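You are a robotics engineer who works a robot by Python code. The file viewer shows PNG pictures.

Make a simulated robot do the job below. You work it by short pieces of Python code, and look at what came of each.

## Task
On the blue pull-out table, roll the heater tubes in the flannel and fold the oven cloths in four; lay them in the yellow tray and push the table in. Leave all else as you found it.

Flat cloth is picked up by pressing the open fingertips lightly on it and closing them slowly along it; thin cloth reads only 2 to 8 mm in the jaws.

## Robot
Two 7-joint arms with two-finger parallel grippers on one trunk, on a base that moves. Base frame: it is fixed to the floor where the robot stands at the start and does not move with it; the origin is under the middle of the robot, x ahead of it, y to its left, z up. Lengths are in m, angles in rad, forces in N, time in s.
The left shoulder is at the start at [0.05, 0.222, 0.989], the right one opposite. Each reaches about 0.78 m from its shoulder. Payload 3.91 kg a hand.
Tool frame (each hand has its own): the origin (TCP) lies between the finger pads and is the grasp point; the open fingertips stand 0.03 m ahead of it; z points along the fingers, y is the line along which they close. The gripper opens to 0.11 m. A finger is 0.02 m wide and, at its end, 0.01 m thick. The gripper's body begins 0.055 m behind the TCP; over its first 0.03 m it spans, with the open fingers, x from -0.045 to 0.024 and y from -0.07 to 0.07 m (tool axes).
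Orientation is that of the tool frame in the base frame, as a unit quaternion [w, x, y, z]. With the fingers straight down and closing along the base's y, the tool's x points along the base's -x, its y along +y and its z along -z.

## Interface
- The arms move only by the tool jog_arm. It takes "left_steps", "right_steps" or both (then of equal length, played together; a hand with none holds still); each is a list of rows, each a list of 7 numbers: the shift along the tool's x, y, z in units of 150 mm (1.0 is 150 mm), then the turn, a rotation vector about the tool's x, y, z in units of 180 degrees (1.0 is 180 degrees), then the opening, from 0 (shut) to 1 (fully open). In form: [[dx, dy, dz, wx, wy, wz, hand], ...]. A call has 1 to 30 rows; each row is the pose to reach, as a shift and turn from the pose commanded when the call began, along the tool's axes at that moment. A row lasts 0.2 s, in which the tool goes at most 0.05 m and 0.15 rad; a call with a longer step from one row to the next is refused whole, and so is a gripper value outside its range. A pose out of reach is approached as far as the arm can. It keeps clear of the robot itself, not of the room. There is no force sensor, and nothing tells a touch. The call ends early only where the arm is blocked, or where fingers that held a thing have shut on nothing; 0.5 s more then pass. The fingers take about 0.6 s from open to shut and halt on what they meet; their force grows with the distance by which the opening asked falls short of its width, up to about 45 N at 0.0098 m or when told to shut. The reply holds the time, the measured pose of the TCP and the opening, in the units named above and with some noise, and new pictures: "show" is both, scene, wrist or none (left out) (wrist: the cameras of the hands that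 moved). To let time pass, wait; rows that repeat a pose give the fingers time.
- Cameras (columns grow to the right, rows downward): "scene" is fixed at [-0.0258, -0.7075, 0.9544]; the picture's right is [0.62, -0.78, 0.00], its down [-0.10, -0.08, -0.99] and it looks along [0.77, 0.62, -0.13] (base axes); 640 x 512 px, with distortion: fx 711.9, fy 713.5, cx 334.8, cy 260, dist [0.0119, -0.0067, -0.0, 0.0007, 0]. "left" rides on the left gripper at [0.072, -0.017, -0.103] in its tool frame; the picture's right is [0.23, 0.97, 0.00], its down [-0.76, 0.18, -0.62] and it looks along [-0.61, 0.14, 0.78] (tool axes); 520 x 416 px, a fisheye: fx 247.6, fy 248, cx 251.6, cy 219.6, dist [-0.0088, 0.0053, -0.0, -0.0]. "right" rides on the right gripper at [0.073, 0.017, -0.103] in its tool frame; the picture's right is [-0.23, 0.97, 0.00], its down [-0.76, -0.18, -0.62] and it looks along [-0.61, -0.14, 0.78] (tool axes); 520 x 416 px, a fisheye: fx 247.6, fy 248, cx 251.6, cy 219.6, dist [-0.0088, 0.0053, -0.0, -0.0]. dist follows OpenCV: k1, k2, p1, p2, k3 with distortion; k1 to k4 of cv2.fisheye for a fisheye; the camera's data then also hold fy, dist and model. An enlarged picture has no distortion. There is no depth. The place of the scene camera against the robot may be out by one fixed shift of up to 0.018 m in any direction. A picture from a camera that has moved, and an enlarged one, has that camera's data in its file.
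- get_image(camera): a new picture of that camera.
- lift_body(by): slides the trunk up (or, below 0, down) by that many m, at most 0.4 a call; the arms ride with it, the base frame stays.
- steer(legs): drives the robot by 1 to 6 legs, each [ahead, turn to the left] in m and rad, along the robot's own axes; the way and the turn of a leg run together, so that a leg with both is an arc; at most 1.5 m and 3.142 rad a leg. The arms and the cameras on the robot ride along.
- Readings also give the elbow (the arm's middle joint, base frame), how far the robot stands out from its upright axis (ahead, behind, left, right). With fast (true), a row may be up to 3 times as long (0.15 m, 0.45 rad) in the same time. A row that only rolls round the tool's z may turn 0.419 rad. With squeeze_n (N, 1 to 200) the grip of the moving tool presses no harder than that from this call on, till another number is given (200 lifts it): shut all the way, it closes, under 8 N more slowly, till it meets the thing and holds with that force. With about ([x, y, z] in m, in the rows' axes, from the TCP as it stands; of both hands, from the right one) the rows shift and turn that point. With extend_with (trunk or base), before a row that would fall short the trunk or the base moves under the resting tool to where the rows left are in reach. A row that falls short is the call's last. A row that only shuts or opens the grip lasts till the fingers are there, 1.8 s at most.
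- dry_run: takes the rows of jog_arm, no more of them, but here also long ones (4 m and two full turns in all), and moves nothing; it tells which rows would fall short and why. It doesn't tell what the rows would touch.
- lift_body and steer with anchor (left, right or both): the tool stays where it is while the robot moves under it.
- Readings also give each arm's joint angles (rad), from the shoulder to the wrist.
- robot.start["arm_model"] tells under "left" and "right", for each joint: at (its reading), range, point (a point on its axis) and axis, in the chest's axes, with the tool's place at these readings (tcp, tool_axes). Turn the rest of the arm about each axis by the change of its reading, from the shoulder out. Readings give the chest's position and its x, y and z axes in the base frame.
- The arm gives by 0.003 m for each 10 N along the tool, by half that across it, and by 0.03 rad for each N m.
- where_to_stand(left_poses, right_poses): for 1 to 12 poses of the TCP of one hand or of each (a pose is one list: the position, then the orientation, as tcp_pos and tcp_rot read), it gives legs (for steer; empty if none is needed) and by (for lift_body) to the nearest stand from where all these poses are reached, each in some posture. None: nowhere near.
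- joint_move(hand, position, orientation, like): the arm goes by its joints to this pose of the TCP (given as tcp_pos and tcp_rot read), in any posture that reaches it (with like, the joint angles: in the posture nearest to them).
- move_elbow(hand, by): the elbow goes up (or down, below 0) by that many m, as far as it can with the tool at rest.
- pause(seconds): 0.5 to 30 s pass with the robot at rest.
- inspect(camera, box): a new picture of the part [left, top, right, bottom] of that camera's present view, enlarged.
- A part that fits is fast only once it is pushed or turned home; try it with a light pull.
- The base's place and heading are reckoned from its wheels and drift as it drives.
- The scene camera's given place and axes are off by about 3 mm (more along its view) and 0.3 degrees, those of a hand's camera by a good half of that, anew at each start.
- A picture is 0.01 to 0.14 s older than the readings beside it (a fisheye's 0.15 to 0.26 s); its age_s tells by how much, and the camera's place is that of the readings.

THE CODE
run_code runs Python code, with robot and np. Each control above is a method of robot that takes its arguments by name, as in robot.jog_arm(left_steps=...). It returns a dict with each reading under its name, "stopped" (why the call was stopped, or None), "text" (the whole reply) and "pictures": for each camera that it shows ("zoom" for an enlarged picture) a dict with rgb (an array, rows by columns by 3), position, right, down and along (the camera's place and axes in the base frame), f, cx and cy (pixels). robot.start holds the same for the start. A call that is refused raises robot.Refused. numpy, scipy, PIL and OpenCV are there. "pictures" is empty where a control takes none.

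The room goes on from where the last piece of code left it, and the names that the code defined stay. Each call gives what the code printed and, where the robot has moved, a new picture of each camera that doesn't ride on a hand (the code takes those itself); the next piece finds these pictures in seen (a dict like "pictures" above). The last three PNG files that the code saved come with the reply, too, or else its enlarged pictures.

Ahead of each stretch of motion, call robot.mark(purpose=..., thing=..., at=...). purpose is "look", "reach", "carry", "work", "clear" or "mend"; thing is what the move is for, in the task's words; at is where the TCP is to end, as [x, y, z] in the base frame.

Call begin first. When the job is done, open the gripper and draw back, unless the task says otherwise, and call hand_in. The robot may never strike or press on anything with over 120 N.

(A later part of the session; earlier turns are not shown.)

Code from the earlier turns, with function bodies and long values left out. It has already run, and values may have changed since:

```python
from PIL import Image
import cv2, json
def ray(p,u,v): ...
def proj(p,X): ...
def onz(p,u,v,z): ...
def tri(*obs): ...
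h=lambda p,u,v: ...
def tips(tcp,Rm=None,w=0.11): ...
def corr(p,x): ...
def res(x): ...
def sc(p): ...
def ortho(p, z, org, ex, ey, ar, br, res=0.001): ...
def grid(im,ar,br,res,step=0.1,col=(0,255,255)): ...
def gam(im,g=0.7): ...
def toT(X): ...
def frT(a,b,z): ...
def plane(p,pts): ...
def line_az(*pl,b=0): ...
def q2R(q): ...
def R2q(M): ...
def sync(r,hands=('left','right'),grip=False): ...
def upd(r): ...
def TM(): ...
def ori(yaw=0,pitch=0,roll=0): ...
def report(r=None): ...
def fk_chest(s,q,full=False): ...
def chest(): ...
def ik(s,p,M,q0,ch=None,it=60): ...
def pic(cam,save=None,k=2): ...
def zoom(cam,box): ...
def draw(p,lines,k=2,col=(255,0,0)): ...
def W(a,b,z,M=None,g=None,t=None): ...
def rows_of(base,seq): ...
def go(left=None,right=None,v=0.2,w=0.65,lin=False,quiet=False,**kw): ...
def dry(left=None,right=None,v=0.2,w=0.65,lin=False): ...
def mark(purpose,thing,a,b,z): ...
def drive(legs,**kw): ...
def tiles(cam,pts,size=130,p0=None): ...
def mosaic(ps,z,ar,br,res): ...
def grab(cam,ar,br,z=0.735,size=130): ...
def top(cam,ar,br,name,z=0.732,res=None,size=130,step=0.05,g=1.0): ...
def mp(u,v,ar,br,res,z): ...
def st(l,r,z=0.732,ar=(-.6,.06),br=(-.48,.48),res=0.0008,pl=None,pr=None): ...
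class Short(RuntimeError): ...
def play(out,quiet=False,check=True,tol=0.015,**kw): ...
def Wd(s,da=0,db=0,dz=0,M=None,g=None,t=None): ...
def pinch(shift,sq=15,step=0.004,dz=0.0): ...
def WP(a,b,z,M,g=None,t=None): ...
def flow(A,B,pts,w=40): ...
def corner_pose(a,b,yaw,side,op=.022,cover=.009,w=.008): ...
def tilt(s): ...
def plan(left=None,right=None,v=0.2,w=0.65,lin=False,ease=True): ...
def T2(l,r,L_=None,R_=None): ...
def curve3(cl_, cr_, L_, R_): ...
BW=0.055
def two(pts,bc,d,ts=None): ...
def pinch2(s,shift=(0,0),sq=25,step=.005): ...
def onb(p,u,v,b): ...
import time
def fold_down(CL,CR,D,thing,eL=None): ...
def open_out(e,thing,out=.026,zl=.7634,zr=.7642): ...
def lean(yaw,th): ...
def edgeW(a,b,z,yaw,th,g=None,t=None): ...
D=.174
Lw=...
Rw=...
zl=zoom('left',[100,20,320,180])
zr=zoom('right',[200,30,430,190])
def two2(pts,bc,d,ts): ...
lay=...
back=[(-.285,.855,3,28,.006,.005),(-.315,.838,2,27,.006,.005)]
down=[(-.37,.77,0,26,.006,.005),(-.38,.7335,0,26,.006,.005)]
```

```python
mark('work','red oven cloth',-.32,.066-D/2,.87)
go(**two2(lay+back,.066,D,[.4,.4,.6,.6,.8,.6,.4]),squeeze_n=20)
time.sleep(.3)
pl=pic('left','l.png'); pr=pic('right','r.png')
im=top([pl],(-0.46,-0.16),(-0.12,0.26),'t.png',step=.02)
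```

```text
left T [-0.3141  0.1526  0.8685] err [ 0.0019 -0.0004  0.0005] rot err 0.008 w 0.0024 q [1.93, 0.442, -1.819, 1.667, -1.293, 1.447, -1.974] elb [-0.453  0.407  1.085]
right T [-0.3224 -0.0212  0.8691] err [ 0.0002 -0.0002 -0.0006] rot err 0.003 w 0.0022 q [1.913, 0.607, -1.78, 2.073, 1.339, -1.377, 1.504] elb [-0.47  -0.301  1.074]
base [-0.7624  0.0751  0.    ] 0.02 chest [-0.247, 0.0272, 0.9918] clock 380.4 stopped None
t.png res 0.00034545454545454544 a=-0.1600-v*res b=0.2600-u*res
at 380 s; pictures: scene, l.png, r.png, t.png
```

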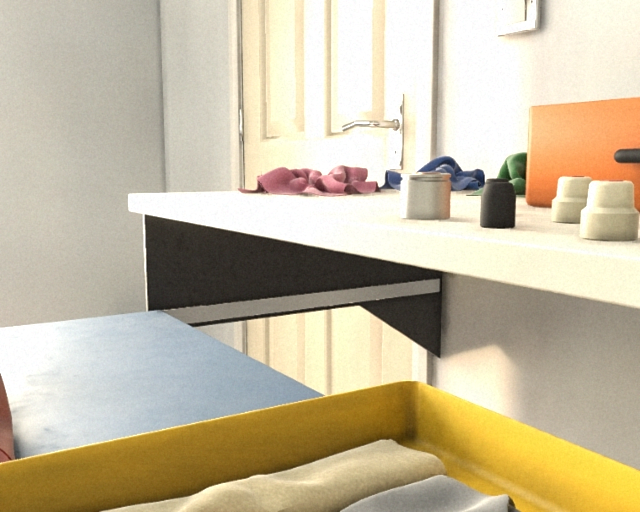

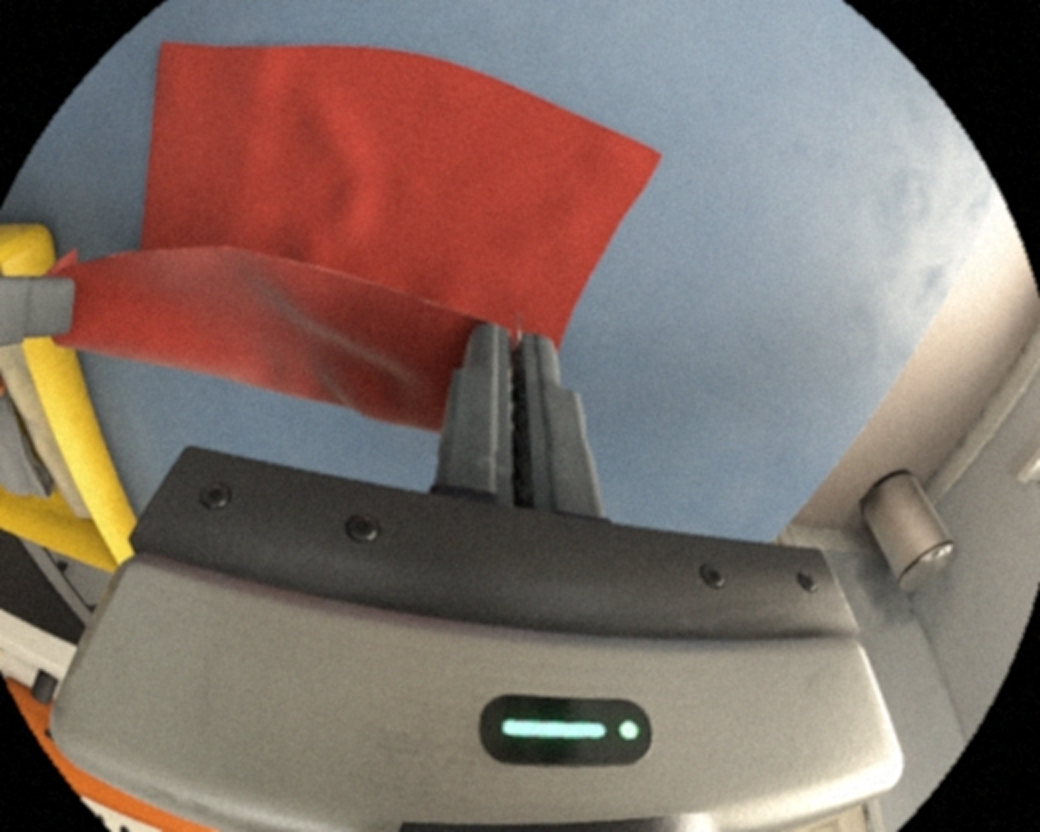

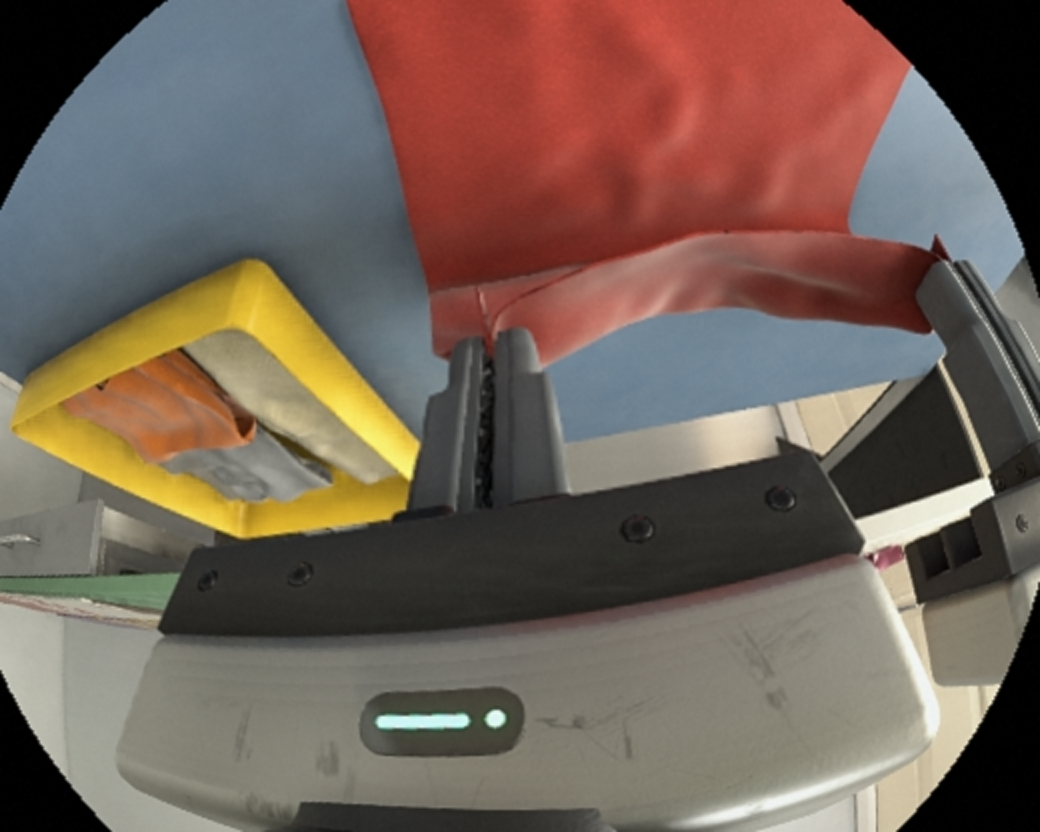

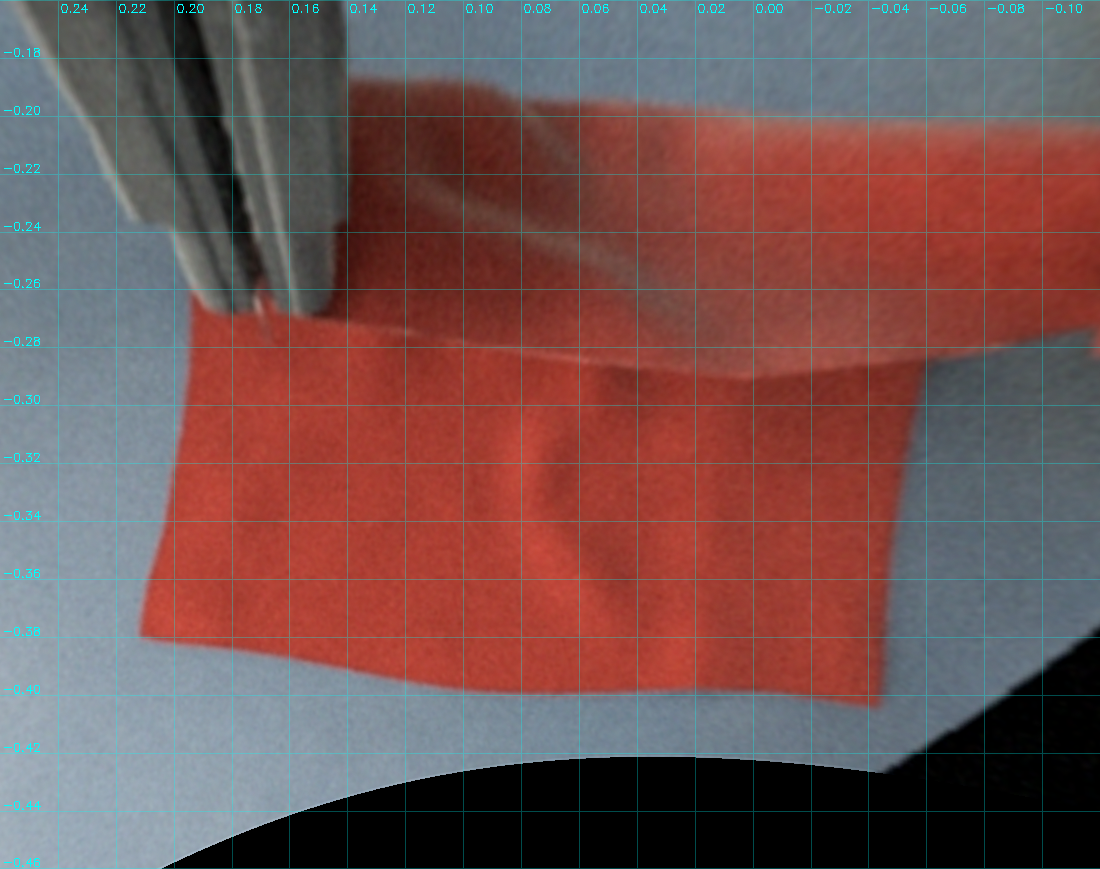

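```python
CL=np.array([-.380,.2115]); CR=np.array([-.404,-.0445]); D=.177
e_=(CL-CR)/np.linalg.norm(CL-CR); n_=np.array([e_[1],-e_[0]]); m_=(CL+CR)/2; yw=np.degrees(np.arctan2(-e_[0],e_[1])); print(yw)
Lw=[];Rw=[]
for off,z,dl,dr,t in ((.036,.805,0,0,.6),(.016,.770,0,0,.6),(.010,.749,0,0,.4),(.009,.7338,.002,.007,.4)):
    l=m_+e_*(D/2-dl)+n_*off-np.array([.002,0]); r=m_-e_*(D/2-dr)+n_*(off-.001)
    Lw.append(WP(l[0],l[1],z,ori(yw),0,t)); Rw.append(edgeW(r[0],r[1],z+.0006,yw,25,0,t))
mark('work','red oven cloth',*toT(Rw[-1]['p']))
go(left=Lw,right=Rw,squeeze_n=20)
time.sleep(.3)
pl=pic('left','l.png'); pr=pic('right','r.png')
```

```text
-5.355825042855195
left T [-0.3748  0.1688  0.7643] err [0.0021 0.0001 0.0005] rot err 0.01 w 0.0024 q [1.787, 0.531, -1.948, 1.943, -1.496, 1.262, -1.868] elb [-0.452  0.432  1.042]
right T [-0.395   0.0017  0.765 ] err [ 0.0002 -0.0002 -0.0008] rot err 0.007 w 0.0022 q [1.74, 0.454, -1.944, 2.246, 1.077, -1.398, 1.972] elb [-0.44  -0.261  1.031]
base [-0.7625  0.0751  0.    ] 0.02 chest [-0.2472, 0.0272, 0.9914] clock 382.9 stopped None
at 383 s; pictures: scene, l.png, r.png
```

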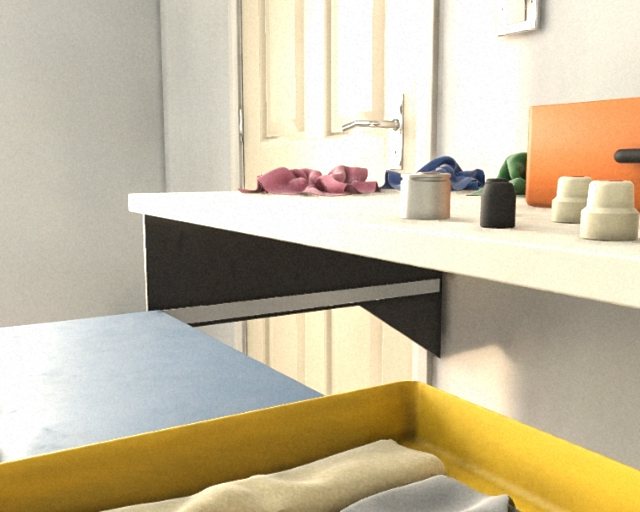

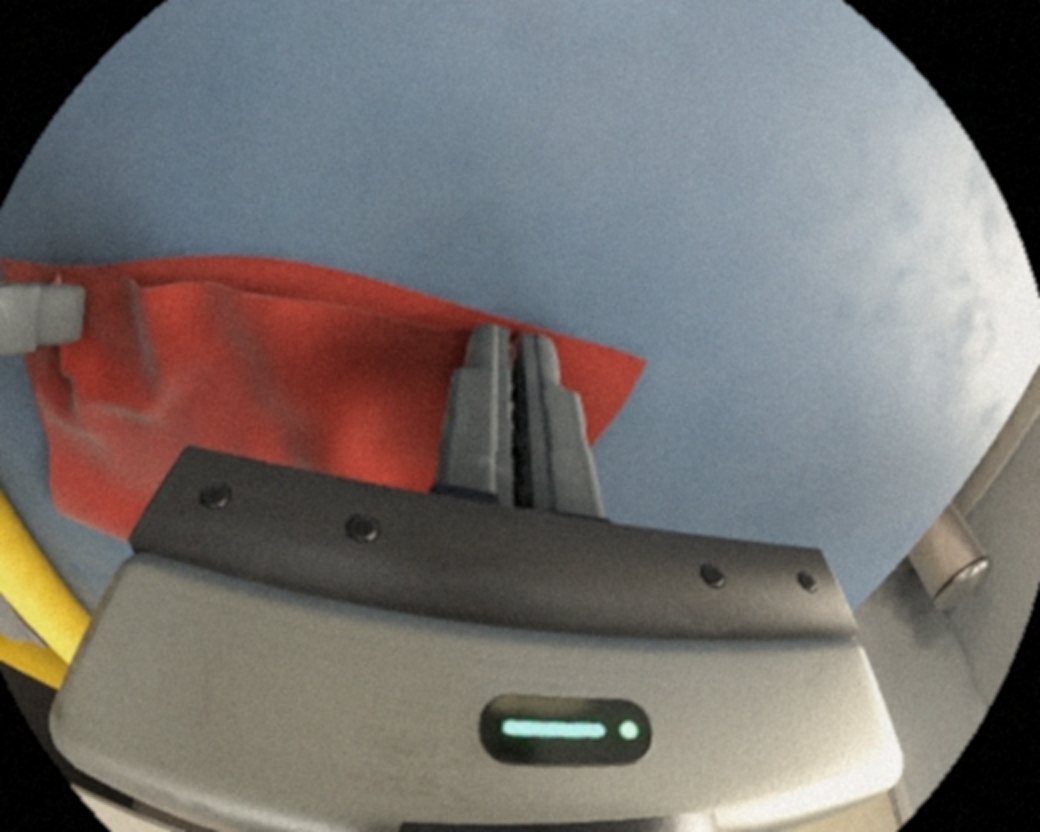

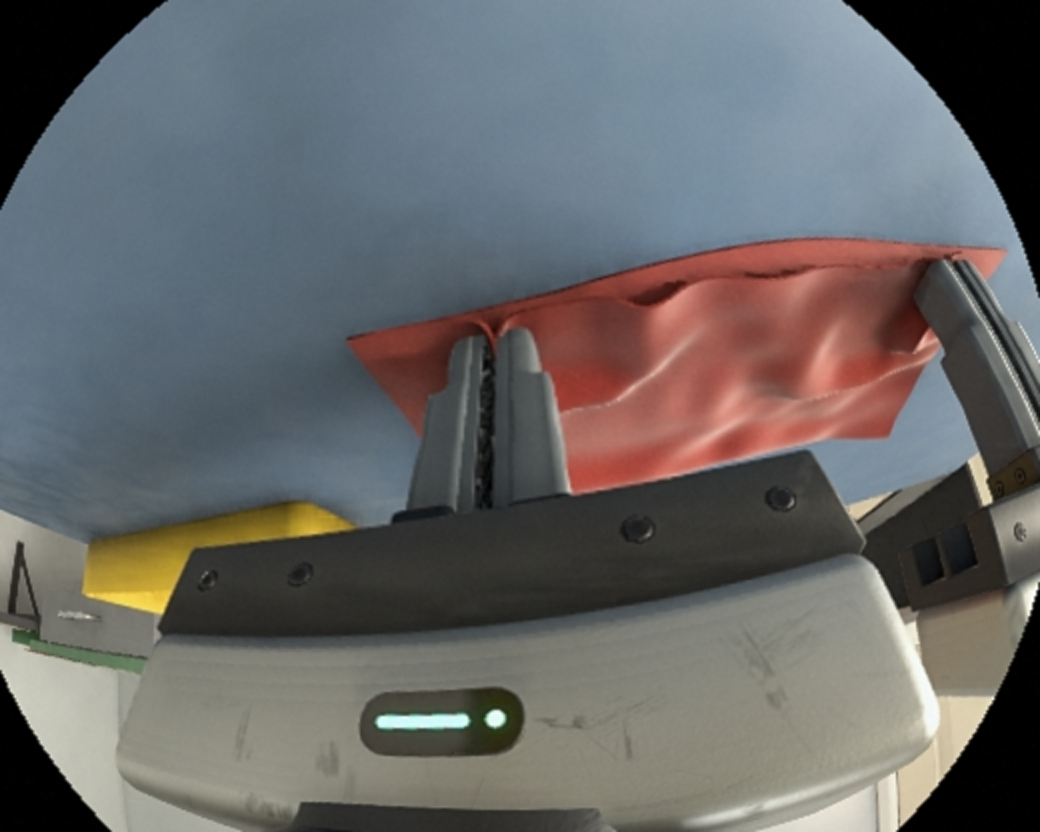

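```python
open_out(e_,'red oven cloth',out=.028,zl=.7632,zr=.7656)
mark('reach','red oven cloth',-.32,.07,.86)
go(left=[W(-.355,.24,.85,ori(0),.04),W(-.34,.275,.86,ori(0),.04)],right=[W(-.365,-.01,.845,ori(-5,12),.052),W(-.322,.07,.86,ori(-5),.052)])
time.sleep(.3)
pl=pic('left','l.png'); pr=pic('right','r.png')
im=top([pr],(-0.46,-0.16),(-0.12,0.26),'t.png',step=.02)
```

```text
left T [-0.3385  0.2746  0.861 ] err [ 0.0015 -0.0004  0.001 ] rot err 0.01 w 0.0396 q [1.97, 0.829, -1.88, 1.874, -1.328, 1.485, -2.15] elb [-0.514  0.504  1.07 ]
right T [-0.3226  0.0706  0.8585] err [-0.0006  0.0006 -0.0015] rot err 0.003 w 0.0524 q [1.82, 0.239, -1.709, 1.529, 1.815, -1.504, 1.351] elb [-0.427 -0.198  1.062]
base [-0.7625  0.0751  0.    ] 0.02 chest [-0.2471, 0.0272, 0.9923] clock 386.8 stopped None
t.png res 0.00034545454545454544 a=-0.1600-v*res b=0.2600-u*res
at 387 s; pictures: scene, l.png, r.png, t.png
```

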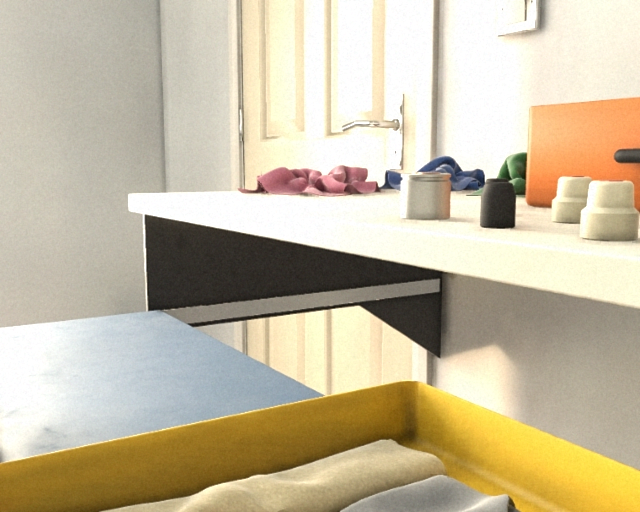

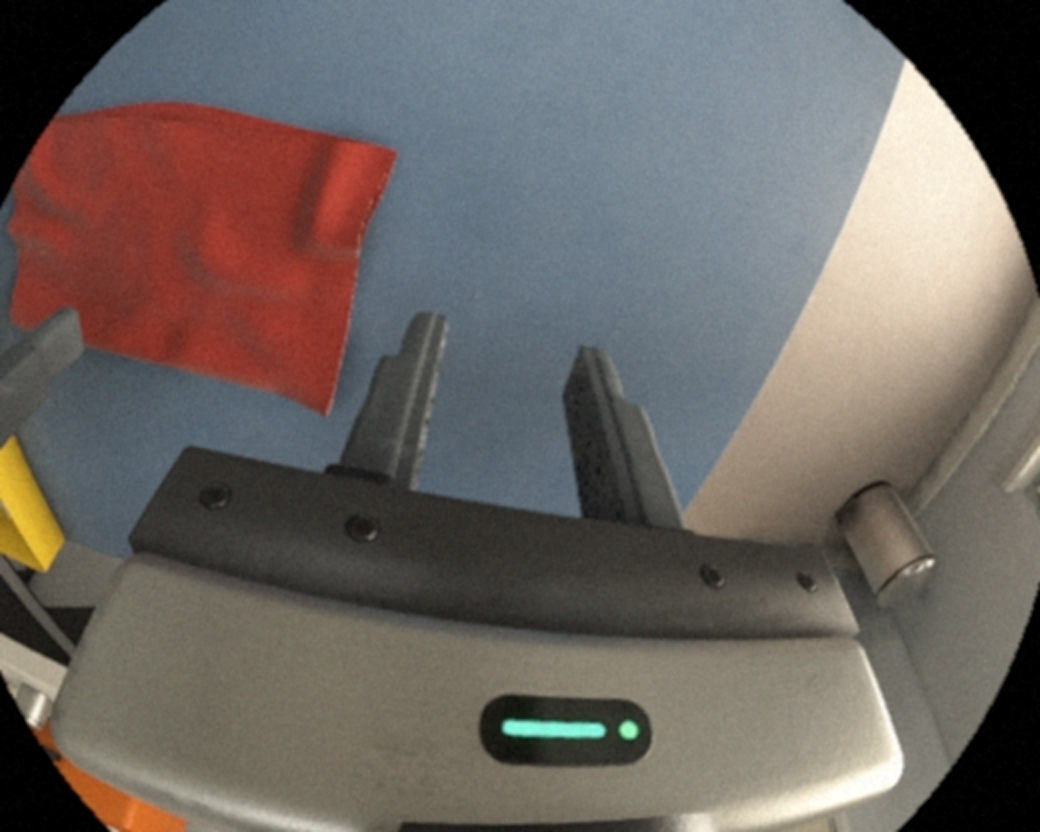

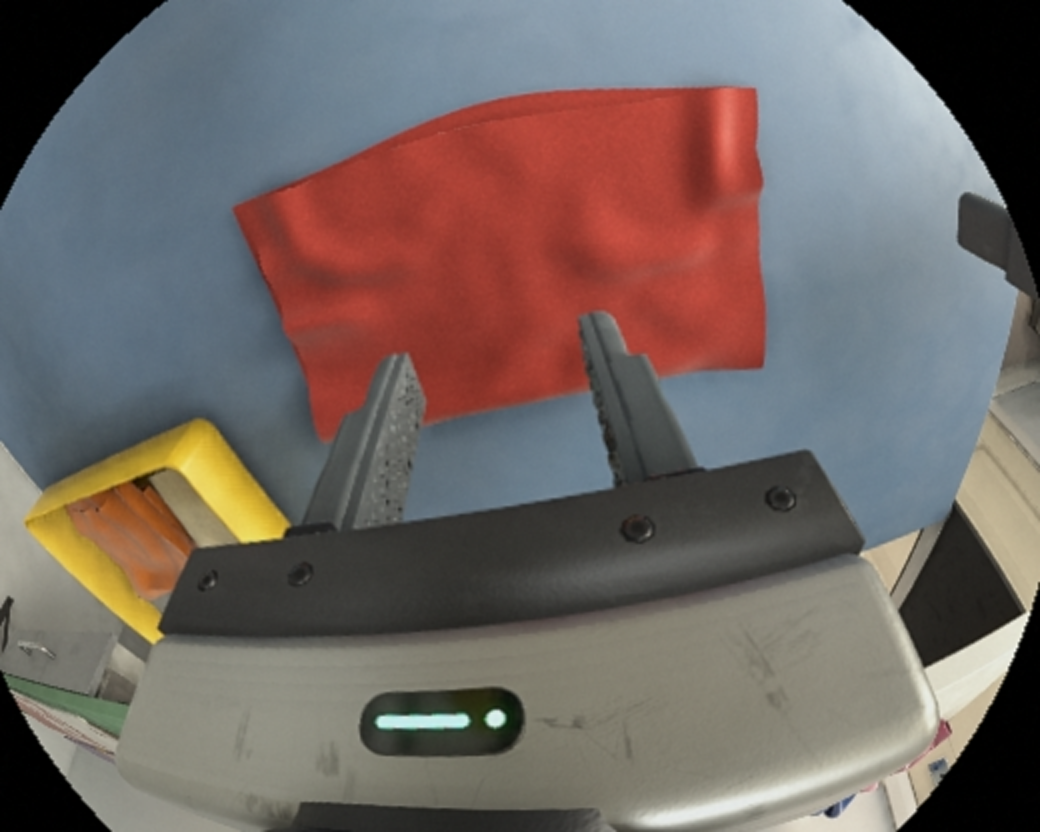

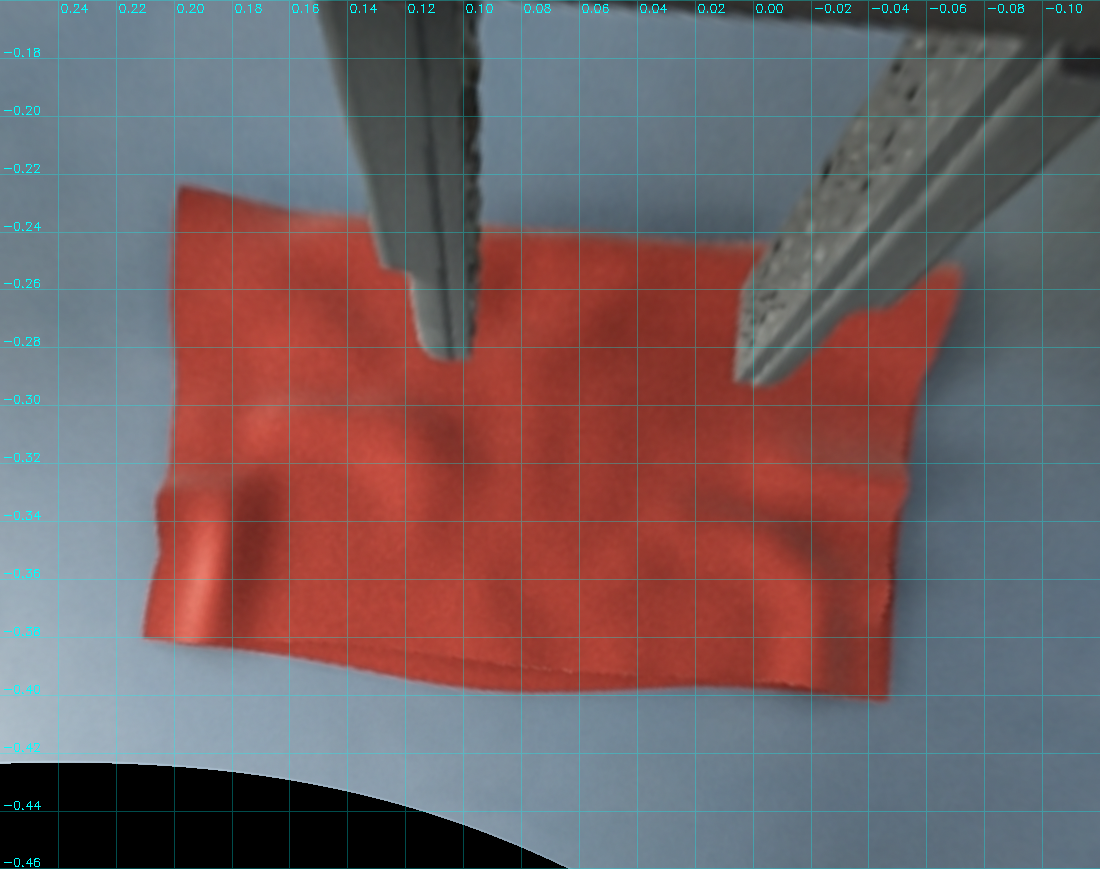

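```python
M=ori(-6); cc=np.array([-.322,.075])
mark('reach','red oven cloth',cc[0],cc[1],.760)
go(right=[W(cc[0],cc[1],.785,M,.052,t=.6),W(cc[0],cc[1],.7595,M,.052,t=.4)],quiet=True)
mark('work','red oven cloth',cc[0],cc[1],.760)
pinch2('right',sq=35,step=.0065)
time.sleep(.5)
pr=pic('right','r.png')
zl=zoom('left',[0,20,190,200]); Image.fromarray(cv2.resize(zl['rgb'],None,fx=2,fy=2,interpolation=cv2.INTER_CUBIC)).save('a.png')
```

```text
right width 0.0077 z 0.762 clock 391.6
at 392 s; pictures: scene, r.png, a.png
```

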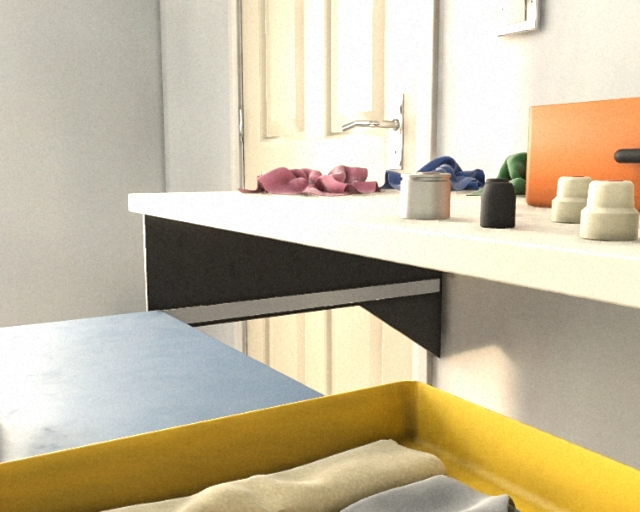

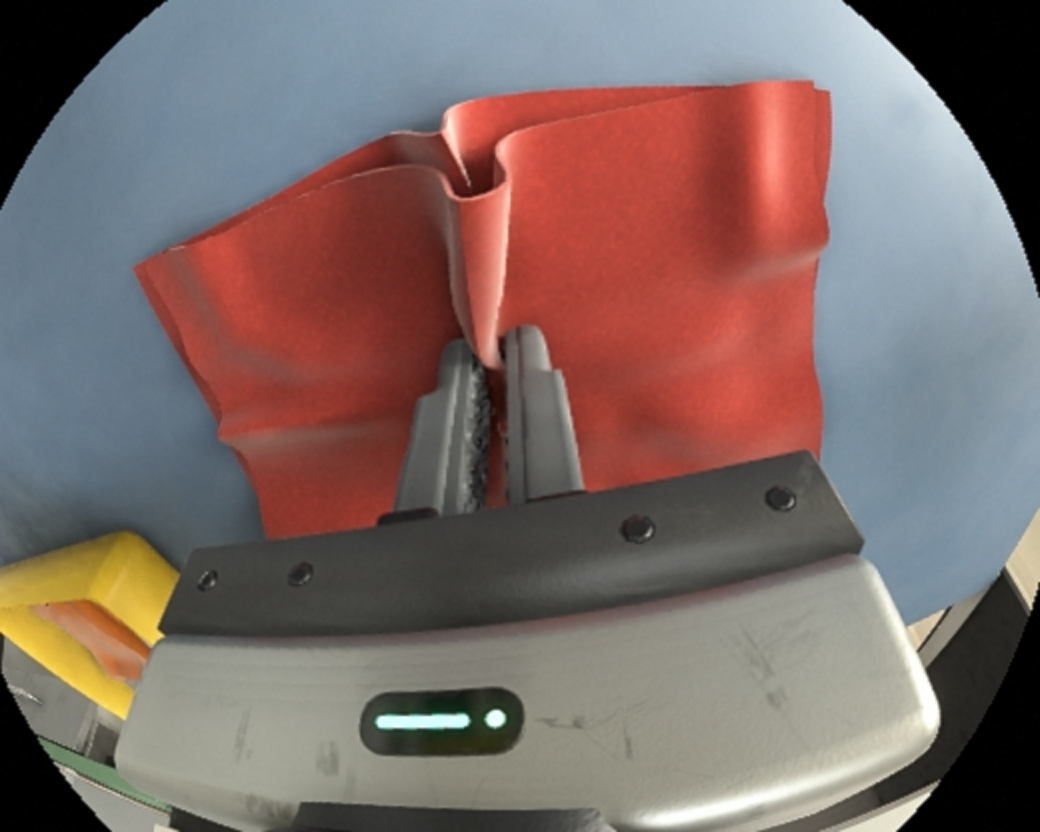

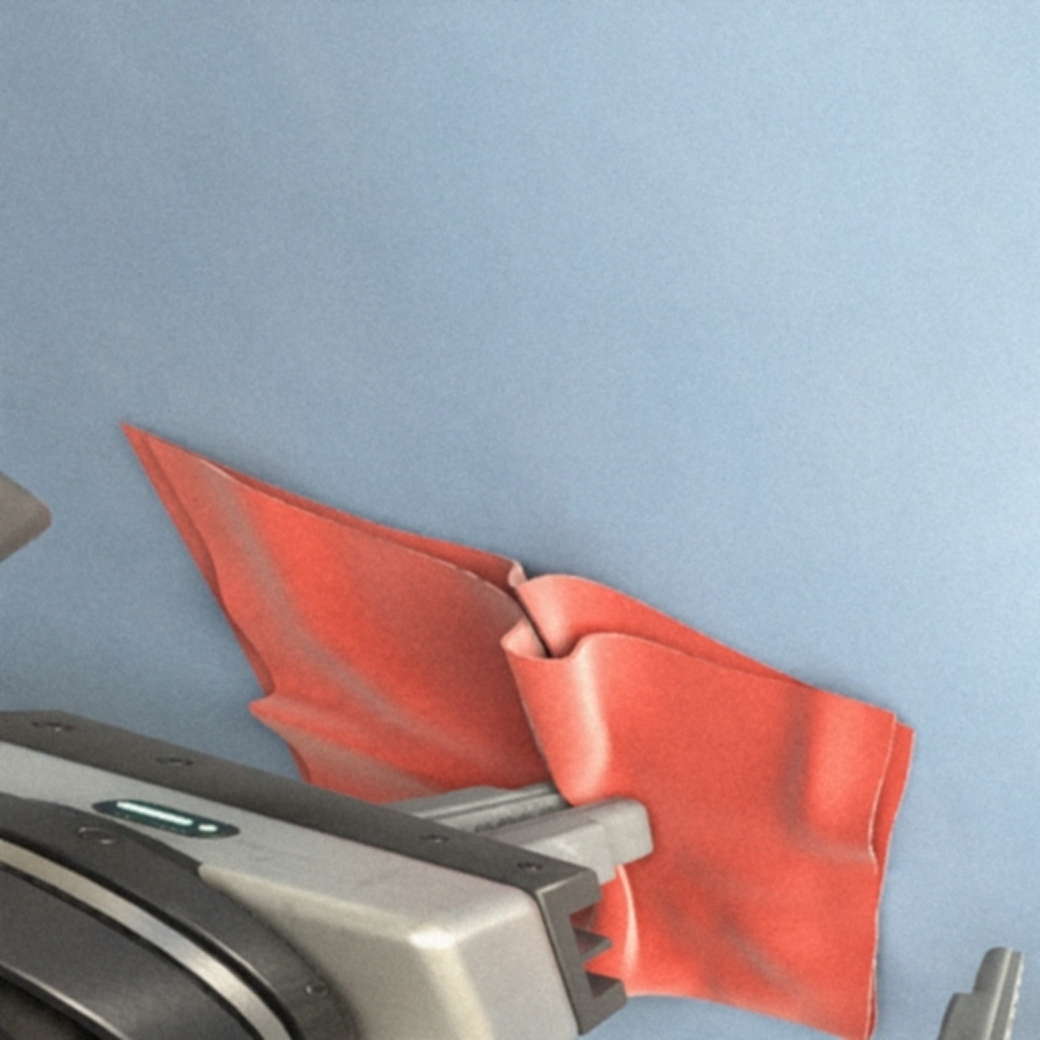

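```python
go(right=[Wd('right',0,0,.0015,g=0,t=.2),Wd('right',0,0,.002,g=0,t=.6)],squeeze_n=200)
time.sleep(.3)
zr=zoom('right',[165,50,355,260]); Image.fromarray(cv2.resize(zr['rgb'],None,fx=2,fy=2,interpolation=cv2.INTER_CUBIC)).save('b.png')
```

```text
left T [-0.3387  0.2744  0.8613] err [ 0.0013 -0.0006  0.0013] rot err 0.01 w 0.0396 q [1.972, 0.829, -1.878, 1.874, -1.326, 1.485, -2.15] elb [-0.514  0.504  1.07 ]
right T [-0.3214  0.0751  0.7621] err [0.0006 0.0001 0.0006] rot err 0.008 w 0.0075 q [1.662, 0.213, -1.817, 1.527, 1.665, -1.344, 1.398] elb [-0.419 -0.191  1.013]
base [-0.7624  0.0751  0.    ] 0.02 chest [-0.2473, 0.0273, 0.9916] clock 392.5 stopped None
at 393 s; pictures: scene, b.png
```

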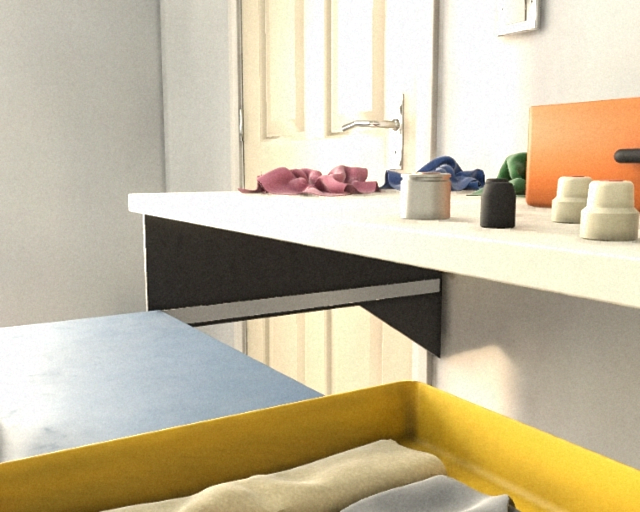

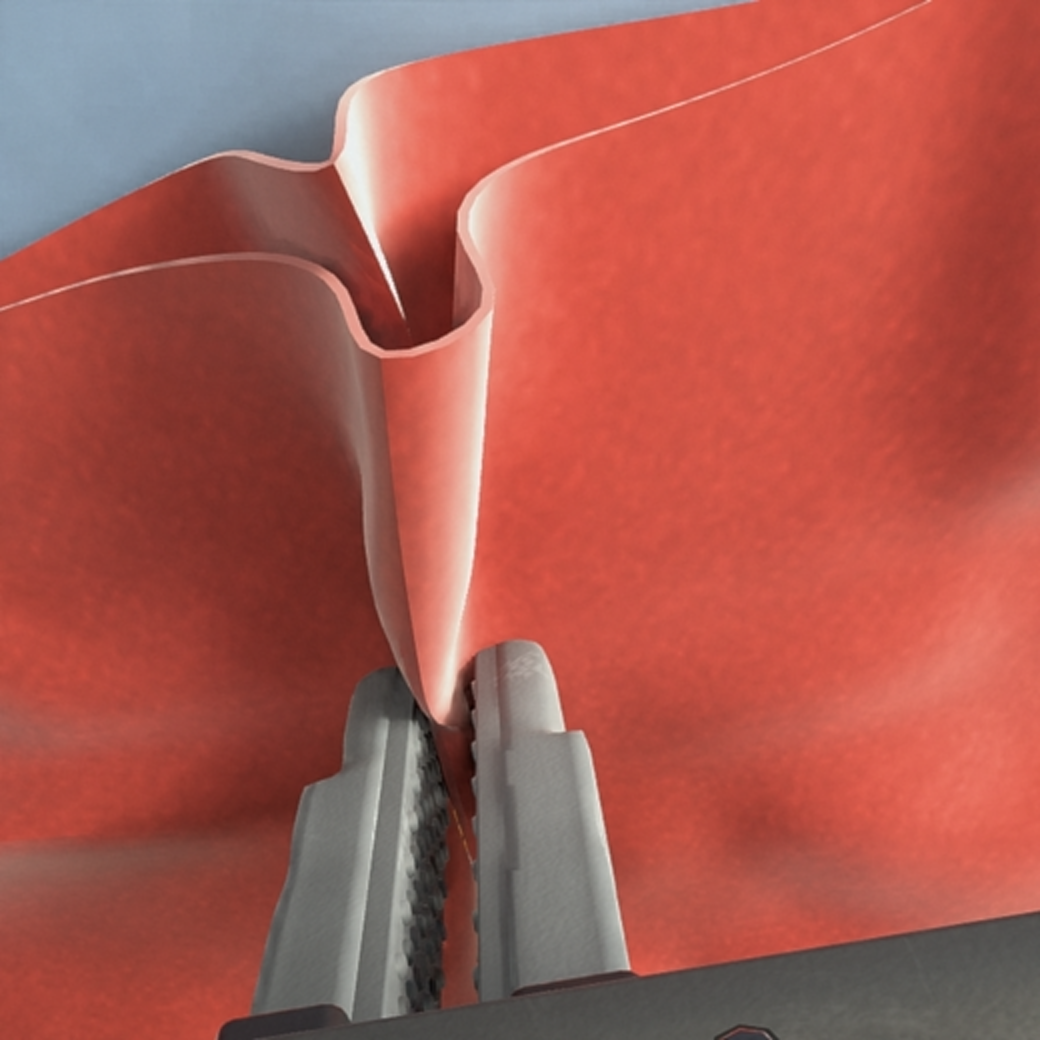

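```python
mark('carry','red oven cloth',cc[0],cc[1],.797)
go(right=[W(cc[0],cc[1],.797,M,0,t=.8)])
time.sleep(.4)
pr=pic('right','r.png')
zl=zoom('left',[0,20,190,200]); Image.fromarray(cv2.resize(zl['rgb'],None,fx=2,fy=2,interpolation=cv2.INTER_CUBIC)).save('a.png')
zr=zoom('right',[165,20,355,230]); Image.fromarray(cv2.resize(zr['rgb'],None,fx=2,fy=2,interpolation=cv2.INTER_CUBIC)).save('b.png')
```

```text
left T [-0.3385  0.2743  0.8612] err [ 0.0015 -0.0007  0.0012] rot err 0.01 w 0.0396 q [1.972, 0.829, -1.878, 1.874, -1.326, 1.485, -2.15] elb [-0.514  0.504  1.07 ]
right T [-0.3219  0.0743  0.7961] err [ 0.0001 -0.0007 -0.0009] rot err 0.005 w 0.0073 q [1.71, 0.225, -1.768, 1.538, 1.712, -1.408, 1.395] elb [-0.421 -0.194  1.029]
base [-0.7625  0.0751  0.    ] 0.02 chest [-0.2471, 0.0272, 0.9916] clock 393.7 stopped None
at 394 s; pictures: scene, r.png, a.png, b.png
```

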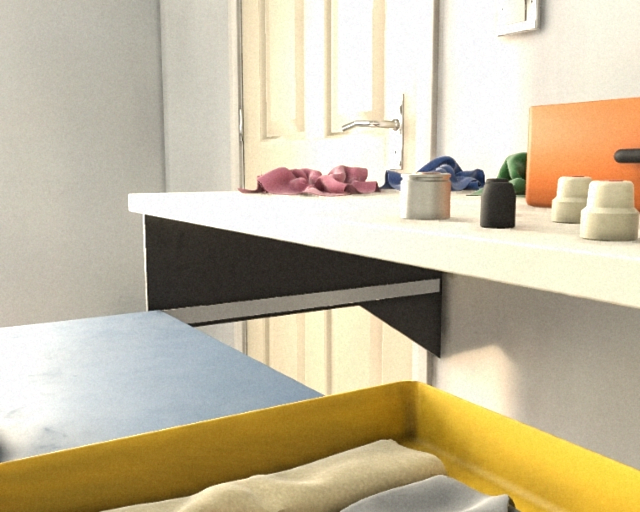

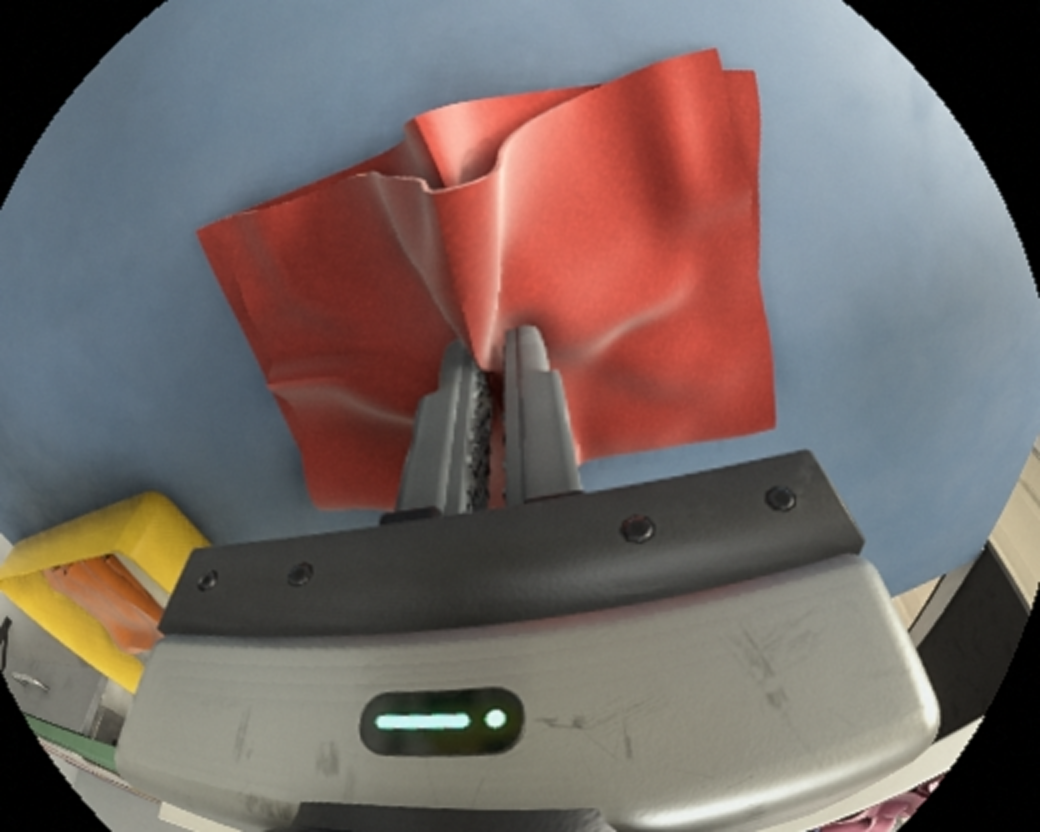

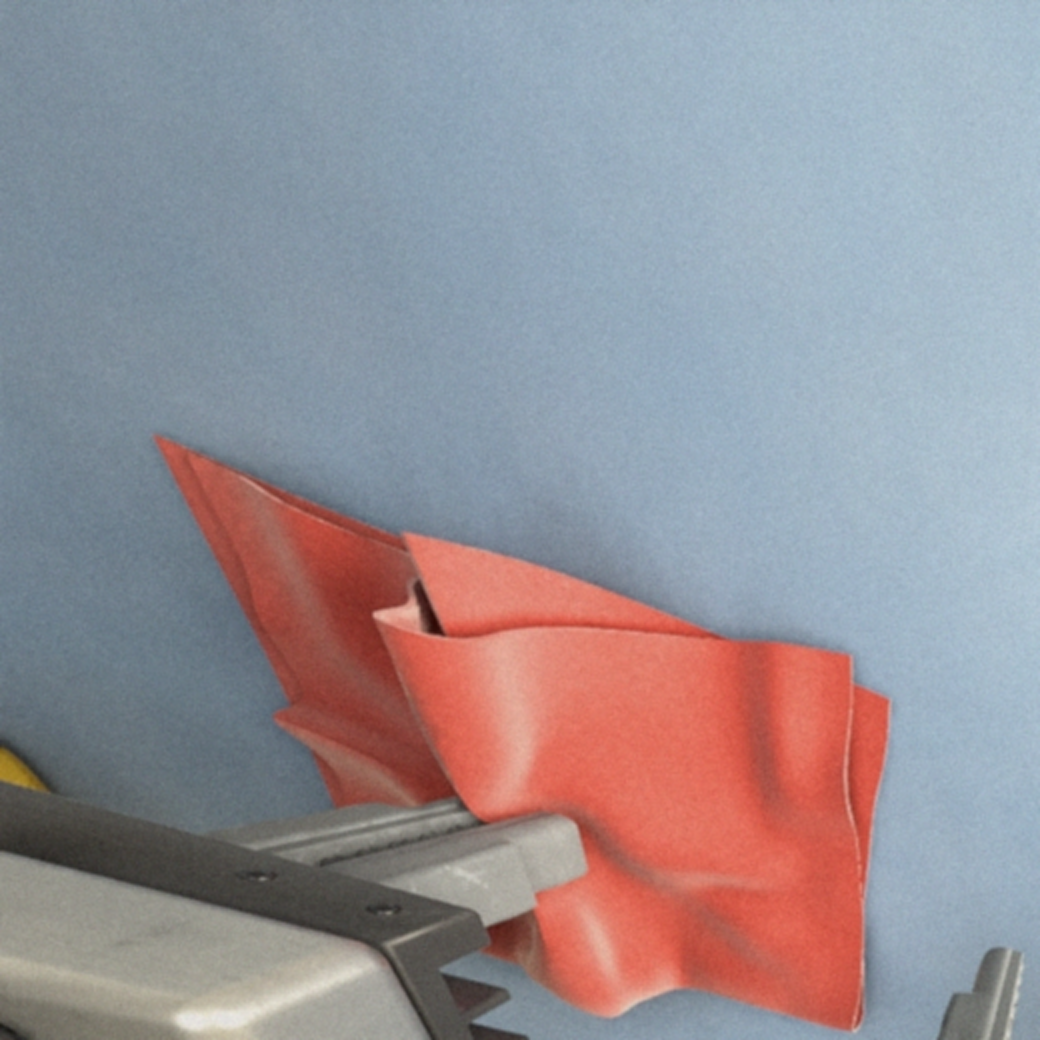

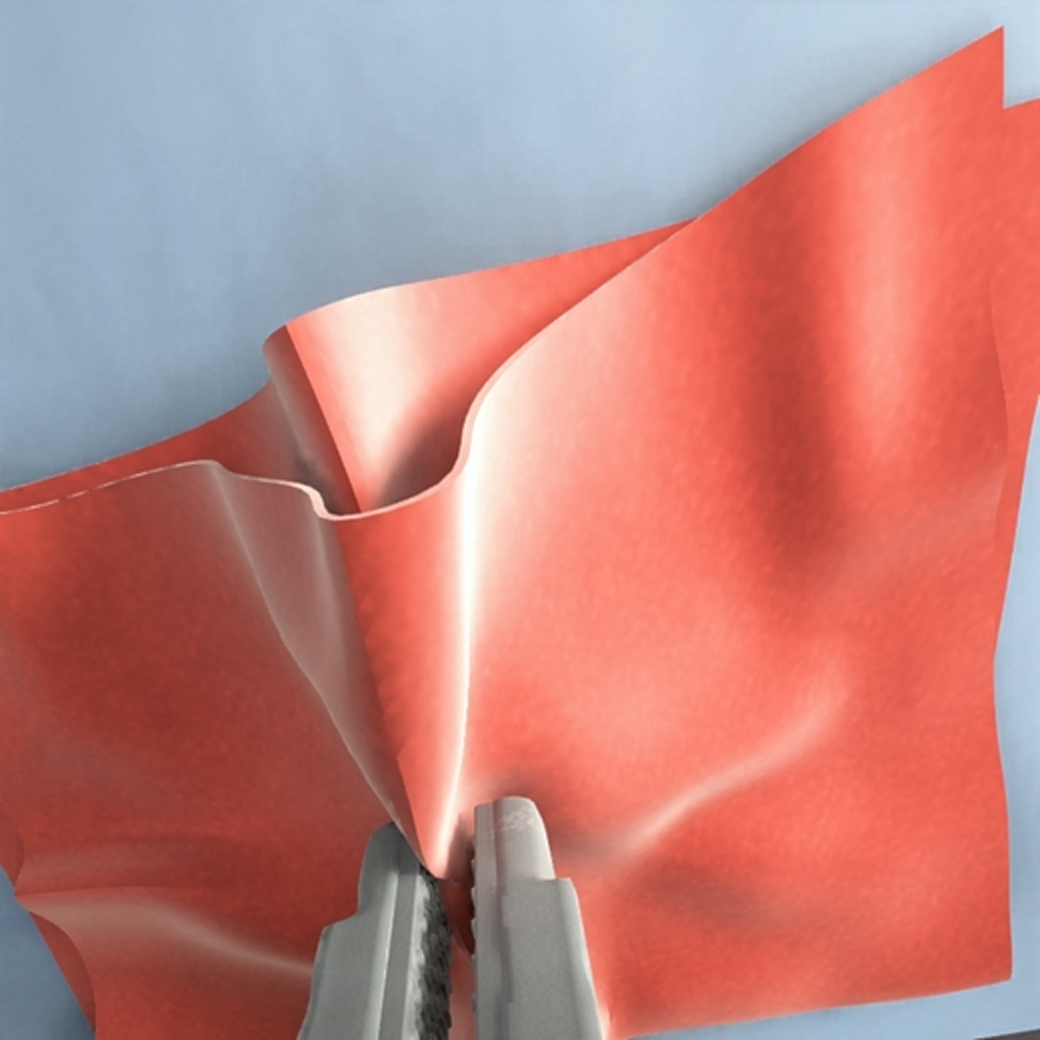

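```python
print('lower',T2((405,535),(288,325),zl,zr),'top',T2((375,612),(335,517),zl,zr))
mark('carry','red oven cloth',cc[0],cc[1],.855)
go(right=[W(cc[0]-.003,cc[1],.855,M,0,t=1.0)])
time.sleep(.4)
pr=pic('right','r.png')
zl=zoom('left',[0,20,190,200]); Image.fromarray(cv2.resize(zl['rgb'],None,fx=2,fy=2,interpolation=cv2.INTER_CUBIC)).save('a.png')
```

```text
lower (array([-0.3981,  0.0781,  0.7717]), 0.0004) top (array([-0.3811,  0.0781,  0.7886]), 0.0011)
left T [-0.3385  0.2743  0.861 ] err [ 0.0015 -0.0007  0.001 ] rot err 0.01 w 0.0396 q [1.97, 0.829, -1.878, 1.874, -1.328, 1.485, -2.149] elb [-0.514  0.504  1.07 ]
right T [-0.3257  0.0747  0.8543] err [-0.0007 -0.0003 -0.0007] rot err 0.005 w 0.0073 q [1.812, 0.232, -1.707, 1.539, 1.805, -1.497, 1.388] elb [-0.427 -0.196  1.06 ]
base [-0.7625  0.0751  0.    ] 0.02 chest [-0.2471, 0.0272, 0.9922] clock 395.1 stopped None
at 396 s; pictures: scene, r.png, a.png
```

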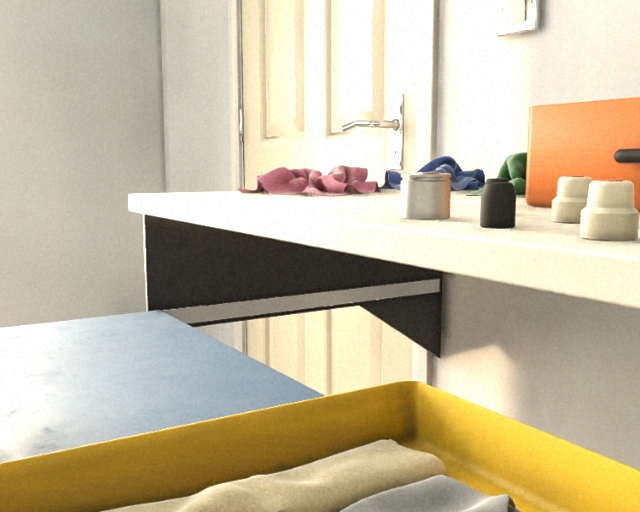

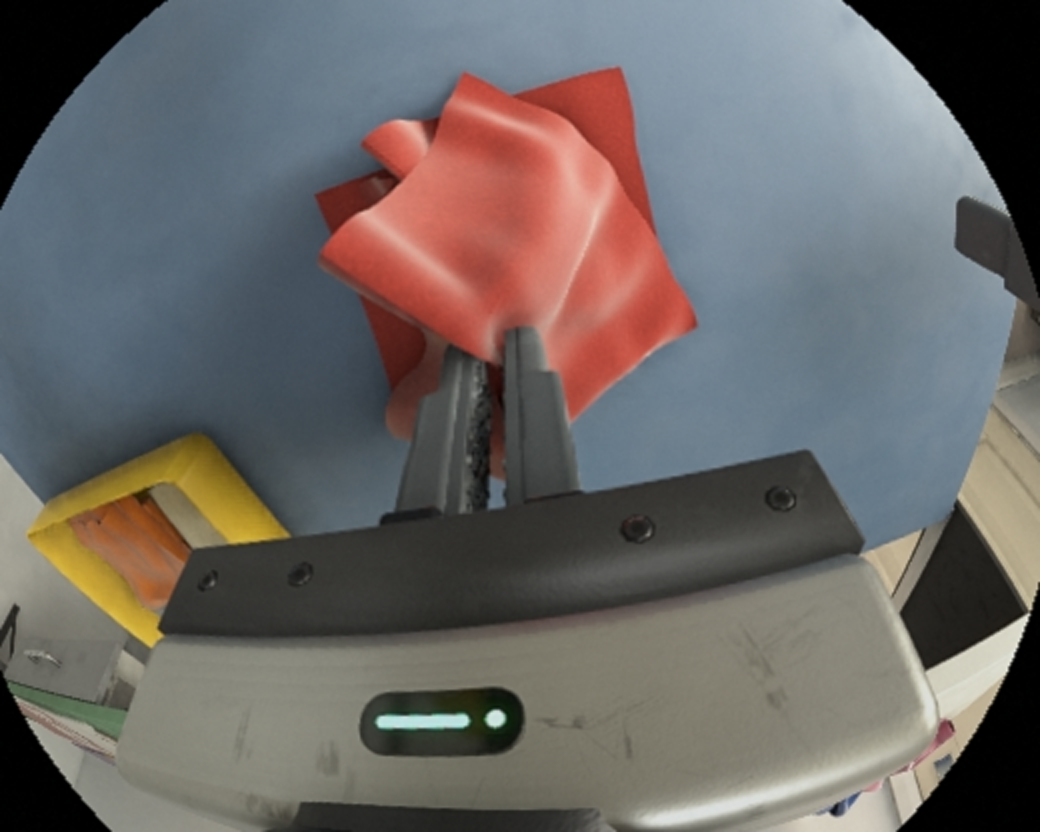

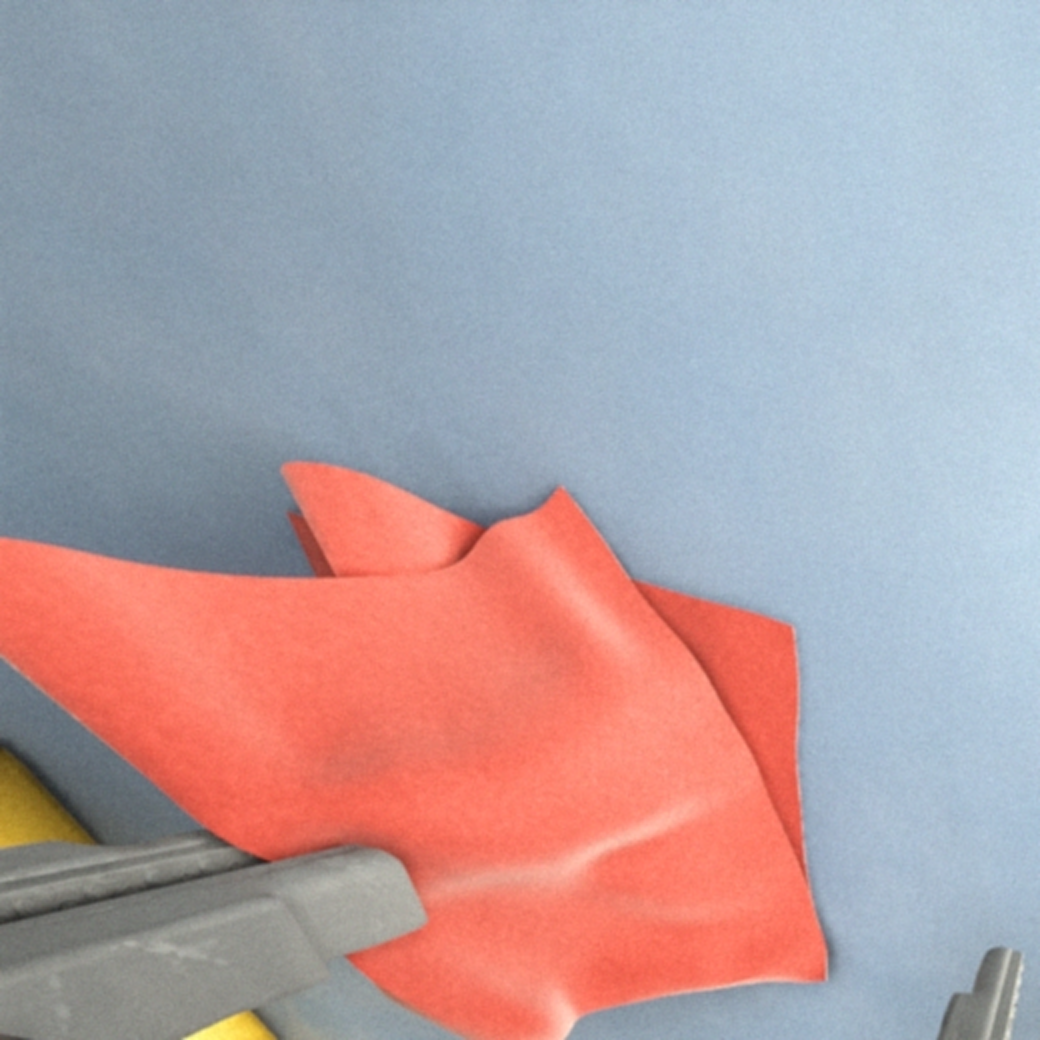

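```python
print('lower ridge',T2((283,468),(363,145),zl,pr),'lower corner L',T2((794,627),(621,68),zl,pr),'top corner L',T2((562,486),(464,72),zl,pr),'far L',T2((826,978),(696,325),zl,pr),'lower R',T2((288,513),(315,196),zl,pr))
zr=zoom('right',[140,20,360,250]); Image.fromarray(cv2.resize(zr['rgb'],None,fx=2,fy=2,interpolation=cv2.INTER_CUBIC)).save('b.png')
zs=zoom('scene',[0,380,120,476]); Image.fromarray(zs['rgb']).save('c.png')
pl=pic('left','l.png')
```

```text
lower ridge (array([-0.4032,  0.044 ,  0.7605]), 0.0012) lower corner L (array([-0.3998,  0.1547,  0.7241]), 0.0005) top corner L (array([-0.4178,  0.0885,  0.7247]), 0.0006) far L (array([-0.2676,  0.1596,  0.7369]), 0.0003) lower R (array([-0.3914,  0.0023,  0.7259]), 0.0009)
at 396 s; pictures: b.png, c.png, l.png
```

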